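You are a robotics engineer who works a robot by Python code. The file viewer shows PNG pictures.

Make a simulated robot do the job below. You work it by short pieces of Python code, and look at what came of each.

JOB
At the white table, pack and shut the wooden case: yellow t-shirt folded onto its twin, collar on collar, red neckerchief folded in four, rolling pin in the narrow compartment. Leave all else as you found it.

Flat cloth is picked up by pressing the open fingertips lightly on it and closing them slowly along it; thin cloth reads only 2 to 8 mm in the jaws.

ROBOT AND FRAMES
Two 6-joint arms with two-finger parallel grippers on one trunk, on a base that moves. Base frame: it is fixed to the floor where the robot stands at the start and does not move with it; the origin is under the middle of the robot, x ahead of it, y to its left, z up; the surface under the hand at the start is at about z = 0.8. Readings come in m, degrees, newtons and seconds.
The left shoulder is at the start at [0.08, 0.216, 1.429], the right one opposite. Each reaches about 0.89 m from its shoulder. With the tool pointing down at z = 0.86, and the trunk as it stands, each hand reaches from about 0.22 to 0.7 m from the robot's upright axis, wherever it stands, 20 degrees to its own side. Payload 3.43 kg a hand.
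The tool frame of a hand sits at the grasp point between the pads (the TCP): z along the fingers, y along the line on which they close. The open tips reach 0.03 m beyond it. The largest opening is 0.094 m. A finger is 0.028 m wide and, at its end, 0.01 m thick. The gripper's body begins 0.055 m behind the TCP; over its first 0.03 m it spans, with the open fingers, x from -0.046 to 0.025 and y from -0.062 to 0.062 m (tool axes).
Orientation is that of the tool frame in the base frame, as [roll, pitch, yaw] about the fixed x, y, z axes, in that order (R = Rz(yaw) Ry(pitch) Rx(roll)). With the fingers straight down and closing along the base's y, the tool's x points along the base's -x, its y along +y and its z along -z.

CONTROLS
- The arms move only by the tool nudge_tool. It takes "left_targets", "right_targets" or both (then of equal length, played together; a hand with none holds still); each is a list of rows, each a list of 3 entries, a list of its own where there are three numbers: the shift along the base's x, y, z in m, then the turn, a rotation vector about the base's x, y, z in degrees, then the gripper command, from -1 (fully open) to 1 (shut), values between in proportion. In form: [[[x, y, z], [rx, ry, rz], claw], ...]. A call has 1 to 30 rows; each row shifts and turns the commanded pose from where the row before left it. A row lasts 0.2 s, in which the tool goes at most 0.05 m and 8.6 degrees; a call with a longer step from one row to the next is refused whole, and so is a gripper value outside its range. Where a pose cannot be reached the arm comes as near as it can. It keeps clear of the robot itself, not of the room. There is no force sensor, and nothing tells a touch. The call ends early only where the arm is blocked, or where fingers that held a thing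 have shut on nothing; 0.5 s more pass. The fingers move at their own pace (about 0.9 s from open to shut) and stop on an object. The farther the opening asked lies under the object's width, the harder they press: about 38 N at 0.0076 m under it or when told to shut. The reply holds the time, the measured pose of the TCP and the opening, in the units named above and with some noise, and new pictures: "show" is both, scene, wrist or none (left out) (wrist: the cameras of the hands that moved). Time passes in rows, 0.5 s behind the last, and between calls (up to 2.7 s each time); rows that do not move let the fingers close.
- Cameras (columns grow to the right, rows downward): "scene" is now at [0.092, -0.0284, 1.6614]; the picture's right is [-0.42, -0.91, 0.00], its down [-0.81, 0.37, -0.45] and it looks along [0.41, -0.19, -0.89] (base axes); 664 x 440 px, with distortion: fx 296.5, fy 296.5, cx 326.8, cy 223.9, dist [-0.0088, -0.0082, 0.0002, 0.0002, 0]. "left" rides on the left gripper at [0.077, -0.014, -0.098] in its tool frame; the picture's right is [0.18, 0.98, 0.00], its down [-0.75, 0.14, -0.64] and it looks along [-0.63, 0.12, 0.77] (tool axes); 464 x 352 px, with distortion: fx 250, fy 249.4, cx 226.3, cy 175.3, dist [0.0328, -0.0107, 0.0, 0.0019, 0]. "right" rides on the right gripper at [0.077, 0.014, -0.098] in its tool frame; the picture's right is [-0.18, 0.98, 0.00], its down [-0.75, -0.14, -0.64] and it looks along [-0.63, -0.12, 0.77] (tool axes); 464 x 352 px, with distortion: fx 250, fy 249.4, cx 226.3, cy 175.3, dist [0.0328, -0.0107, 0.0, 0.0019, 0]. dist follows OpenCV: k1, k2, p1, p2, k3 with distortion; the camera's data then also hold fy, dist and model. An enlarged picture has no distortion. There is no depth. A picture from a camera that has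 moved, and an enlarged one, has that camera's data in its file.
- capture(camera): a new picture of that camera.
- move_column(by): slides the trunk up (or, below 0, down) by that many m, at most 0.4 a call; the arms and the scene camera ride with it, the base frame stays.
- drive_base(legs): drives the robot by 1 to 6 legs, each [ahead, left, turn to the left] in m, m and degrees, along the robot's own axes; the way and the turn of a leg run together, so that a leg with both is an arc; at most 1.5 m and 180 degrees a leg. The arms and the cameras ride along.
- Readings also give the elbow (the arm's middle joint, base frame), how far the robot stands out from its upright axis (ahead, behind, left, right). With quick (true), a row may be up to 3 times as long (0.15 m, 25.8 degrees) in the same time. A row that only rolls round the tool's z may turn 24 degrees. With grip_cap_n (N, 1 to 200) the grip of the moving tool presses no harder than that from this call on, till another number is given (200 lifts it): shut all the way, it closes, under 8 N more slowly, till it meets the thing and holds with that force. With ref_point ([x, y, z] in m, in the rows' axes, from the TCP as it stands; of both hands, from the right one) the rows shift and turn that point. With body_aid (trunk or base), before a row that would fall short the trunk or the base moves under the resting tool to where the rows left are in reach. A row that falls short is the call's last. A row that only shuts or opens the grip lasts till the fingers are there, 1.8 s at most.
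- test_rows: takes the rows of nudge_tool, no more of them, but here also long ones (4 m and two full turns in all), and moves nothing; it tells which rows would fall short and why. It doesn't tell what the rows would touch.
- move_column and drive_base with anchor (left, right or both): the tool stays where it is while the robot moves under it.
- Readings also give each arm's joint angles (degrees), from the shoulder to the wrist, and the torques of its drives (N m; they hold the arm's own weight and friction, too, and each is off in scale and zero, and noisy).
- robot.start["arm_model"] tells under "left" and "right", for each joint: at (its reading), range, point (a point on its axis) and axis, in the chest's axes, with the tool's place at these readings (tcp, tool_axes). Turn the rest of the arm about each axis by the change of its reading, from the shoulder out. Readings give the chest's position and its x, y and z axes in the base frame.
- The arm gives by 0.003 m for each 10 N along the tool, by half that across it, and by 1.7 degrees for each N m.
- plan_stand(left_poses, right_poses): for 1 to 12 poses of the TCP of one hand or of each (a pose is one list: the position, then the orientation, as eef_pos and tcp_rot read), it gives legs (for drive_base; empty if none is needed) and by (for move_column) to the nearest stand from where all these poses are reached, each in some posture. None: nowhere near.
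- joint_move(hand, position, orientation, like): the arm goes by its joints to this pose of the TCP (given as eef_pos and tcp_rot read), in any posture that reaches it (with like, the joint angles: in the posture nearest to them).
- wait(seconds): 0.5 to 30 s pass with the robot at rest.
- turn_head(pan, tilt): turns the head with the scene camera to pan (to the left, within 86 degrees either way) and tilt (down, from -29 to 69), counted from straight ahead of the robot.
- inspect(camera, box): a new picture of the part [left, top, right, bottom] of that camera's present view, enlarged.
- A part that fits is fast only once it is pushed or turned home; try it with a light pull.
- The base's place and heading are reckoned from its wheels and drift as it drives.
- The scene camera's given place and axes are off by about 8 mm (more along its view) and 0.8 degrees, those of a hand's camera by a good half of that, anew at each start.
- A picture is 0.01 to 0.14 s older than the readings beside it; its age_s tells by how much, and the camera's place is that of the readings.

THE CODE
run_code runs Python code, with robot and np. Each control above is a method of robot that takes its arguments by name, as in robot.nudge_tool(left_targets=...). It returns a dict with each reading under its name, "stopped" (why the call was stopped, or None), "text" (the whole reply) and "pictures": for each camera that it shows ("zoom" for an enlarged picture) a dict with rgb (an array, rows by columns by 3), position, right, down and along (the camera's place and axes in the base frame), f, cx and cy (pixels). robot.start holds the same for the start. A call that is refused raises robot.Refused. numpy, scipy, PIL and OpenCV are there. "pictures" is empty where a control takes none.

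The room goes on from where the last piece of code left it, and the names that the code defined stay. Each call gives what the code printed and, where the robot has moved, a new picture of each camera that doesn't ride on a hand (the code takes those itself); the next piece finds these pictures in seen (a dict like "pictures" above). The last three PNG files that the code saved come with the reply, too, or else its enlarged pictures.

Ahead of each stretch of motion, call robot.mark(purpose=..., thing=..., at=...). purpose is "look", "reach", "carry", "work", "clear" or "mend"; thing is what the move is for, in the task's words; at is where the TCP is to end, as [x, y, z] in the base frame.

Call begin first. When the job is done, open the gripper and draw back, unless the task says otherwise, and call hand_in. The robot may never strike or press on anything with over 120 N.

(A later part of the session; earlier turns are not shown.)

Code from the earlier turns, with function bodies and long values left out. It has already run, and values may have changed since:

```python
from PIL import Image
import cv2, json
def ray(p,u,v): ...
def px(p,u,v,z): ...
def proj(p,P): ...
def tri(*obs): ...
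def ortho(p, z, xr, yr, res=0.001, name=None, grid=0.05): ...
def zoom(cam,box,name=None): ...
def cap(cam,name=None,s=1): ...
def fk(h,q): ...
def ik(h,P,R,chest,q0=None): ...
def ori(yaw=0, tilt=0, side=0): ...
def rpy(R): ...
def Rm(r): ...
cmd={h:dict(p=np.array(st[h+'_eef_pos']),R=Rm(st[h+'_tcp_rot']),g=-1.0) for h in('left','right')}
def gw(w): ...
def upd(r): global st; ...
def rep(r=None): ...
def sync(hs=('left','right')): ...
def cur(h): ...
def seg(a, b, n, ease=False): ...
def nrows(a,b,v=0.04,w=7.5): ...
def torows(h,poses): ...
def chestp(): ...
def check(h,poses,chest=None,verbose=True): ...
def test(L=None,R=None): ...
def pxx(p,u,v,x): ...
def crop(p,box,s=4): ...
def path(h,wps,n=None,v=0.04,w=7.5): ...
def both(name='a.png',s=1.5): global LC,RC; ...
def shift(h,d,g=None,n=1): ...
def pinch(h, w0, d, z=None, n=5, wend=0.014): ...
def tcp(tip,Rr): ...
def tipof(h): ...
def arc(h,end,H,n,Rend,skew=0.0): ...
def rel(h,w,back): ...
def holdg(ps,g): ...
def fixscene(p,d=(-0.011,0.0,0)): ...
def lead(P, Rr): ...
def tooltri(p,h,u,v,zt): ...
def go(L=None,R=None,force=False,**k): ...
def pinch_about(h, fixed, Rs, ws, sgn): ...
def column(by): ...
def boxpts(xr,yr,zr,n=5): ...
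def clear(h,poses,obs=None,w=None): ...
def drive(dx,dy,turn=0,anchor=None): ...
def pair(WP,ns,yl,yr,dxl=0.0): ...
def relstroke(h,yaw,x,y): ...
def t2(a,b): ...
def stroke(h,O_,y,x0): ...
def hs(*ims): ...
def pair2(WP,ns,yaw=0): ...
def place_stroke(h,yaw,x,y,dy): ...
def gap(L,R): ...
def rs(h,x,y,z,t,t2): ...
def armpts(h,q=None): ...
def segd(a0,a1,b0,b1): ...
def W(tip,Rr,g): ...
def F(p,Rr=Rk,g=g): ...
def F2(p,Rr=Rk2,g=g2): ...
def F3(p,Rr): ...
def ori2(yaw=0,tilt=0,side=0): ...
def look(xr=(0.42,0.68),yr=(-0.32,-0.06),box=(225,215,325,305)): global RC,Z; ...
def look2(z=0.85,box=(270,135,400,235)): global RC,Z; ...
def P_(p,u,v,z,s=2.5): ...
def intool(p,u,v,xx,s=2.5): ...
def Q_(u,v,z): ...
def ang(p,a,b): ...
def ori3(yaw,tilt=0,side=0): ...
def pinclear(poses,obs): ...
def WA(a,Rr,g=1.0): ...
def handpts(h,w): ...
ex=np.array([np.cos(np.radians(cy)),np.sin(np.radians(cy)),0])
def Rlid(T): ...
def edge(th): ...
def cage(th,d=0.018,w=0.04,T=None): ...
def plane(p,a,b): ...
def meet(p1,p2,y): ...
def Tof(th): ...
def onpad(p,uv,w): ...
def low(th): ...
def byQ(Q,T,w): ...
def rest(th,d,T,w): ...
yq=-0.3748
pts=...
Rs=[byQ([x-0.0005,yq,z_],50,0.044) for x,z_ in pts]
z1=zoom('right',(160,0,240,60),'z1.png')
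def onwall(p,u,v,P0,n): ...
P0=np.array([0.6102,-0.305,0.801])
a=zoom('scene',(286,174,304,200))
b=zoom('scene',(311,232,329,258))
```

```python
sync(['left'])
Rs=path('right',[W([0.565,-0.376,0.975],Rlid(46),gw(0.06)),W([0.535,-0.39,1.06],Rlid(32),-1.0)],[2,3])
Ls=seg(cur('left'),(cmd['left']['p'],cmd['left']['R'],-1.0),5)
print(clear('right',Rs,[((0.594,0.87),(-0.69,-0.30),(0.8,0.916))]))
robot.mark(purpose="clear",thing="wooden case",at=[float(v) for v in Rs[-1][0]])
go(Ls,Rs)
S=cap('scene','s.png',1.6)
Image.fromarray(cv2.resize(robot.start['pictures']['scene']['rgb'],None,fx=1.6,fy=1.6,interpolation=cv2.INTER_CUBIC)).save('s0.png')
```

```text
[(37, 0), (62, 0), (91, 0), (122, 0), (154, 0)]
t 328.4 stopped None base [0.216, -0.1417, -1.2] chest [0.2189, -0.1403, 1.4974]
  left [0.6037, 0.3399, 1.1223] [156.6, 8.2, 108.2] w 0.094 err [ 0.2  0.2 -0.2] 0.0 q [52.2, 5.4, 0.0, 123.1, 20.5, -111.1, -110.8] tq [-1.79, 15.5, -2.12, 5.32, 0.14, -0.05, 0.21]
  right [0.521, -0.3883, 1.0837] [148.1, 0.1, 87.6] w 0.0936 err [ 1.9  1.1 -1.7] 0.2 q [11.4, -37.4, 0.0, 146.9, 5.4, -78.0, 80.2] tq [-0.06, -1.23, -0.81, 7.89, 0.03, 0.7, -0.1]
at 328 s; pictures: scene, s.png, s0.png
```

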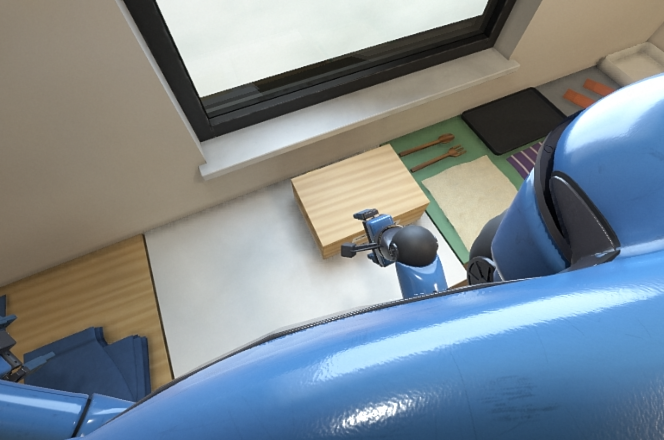

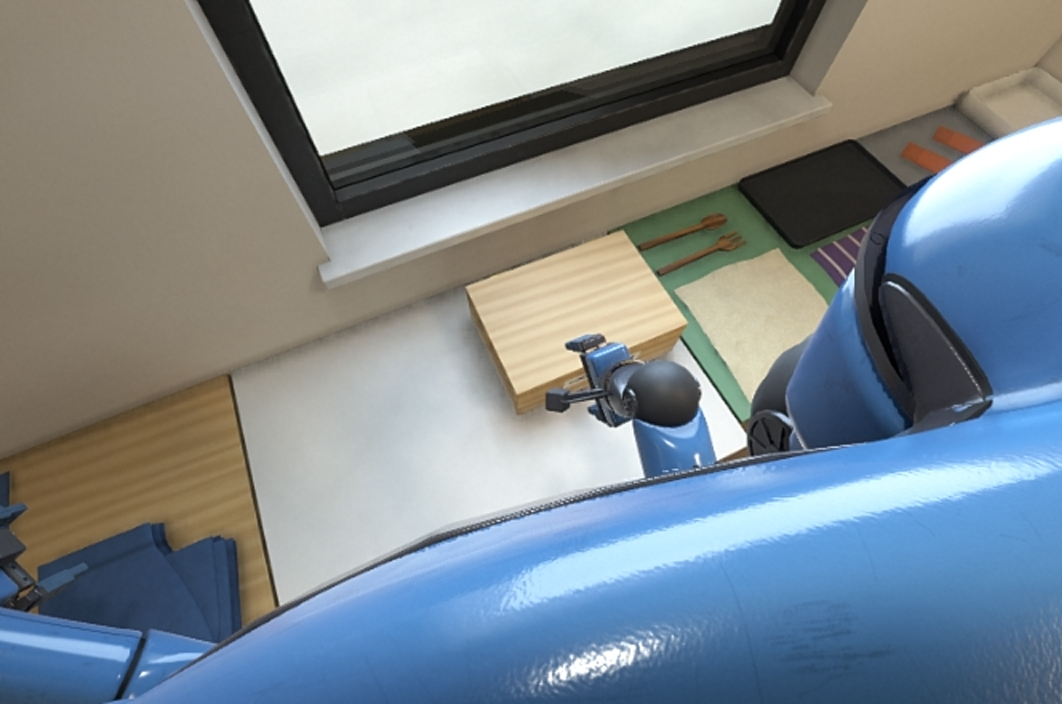

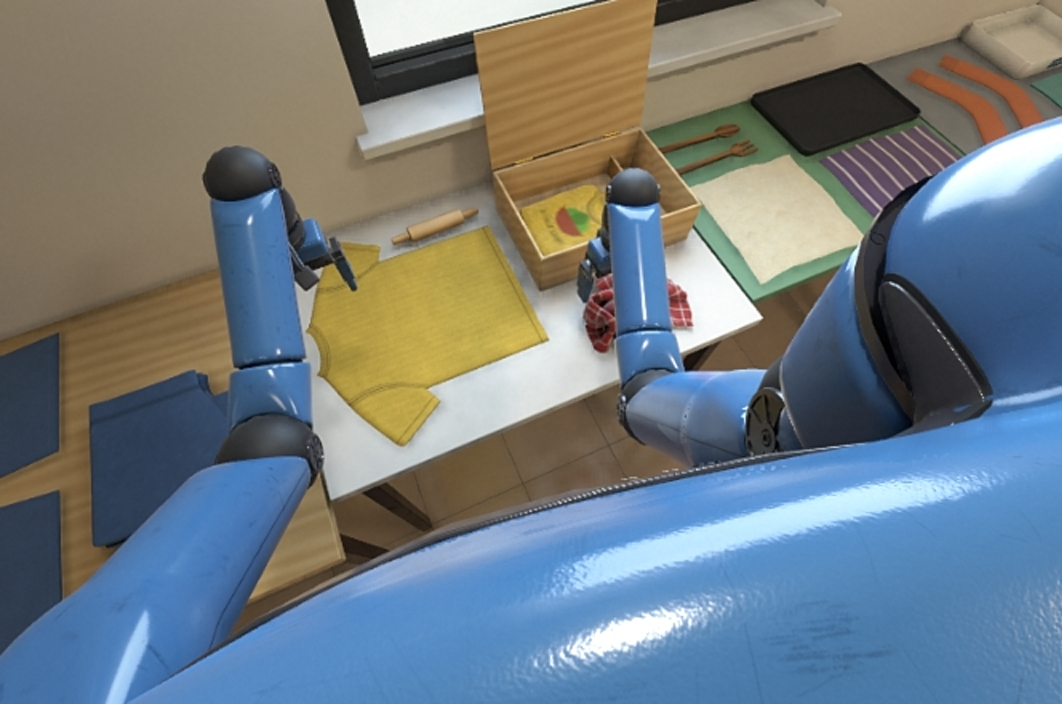

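Request:
hand_in()

```text
Handed in.
```

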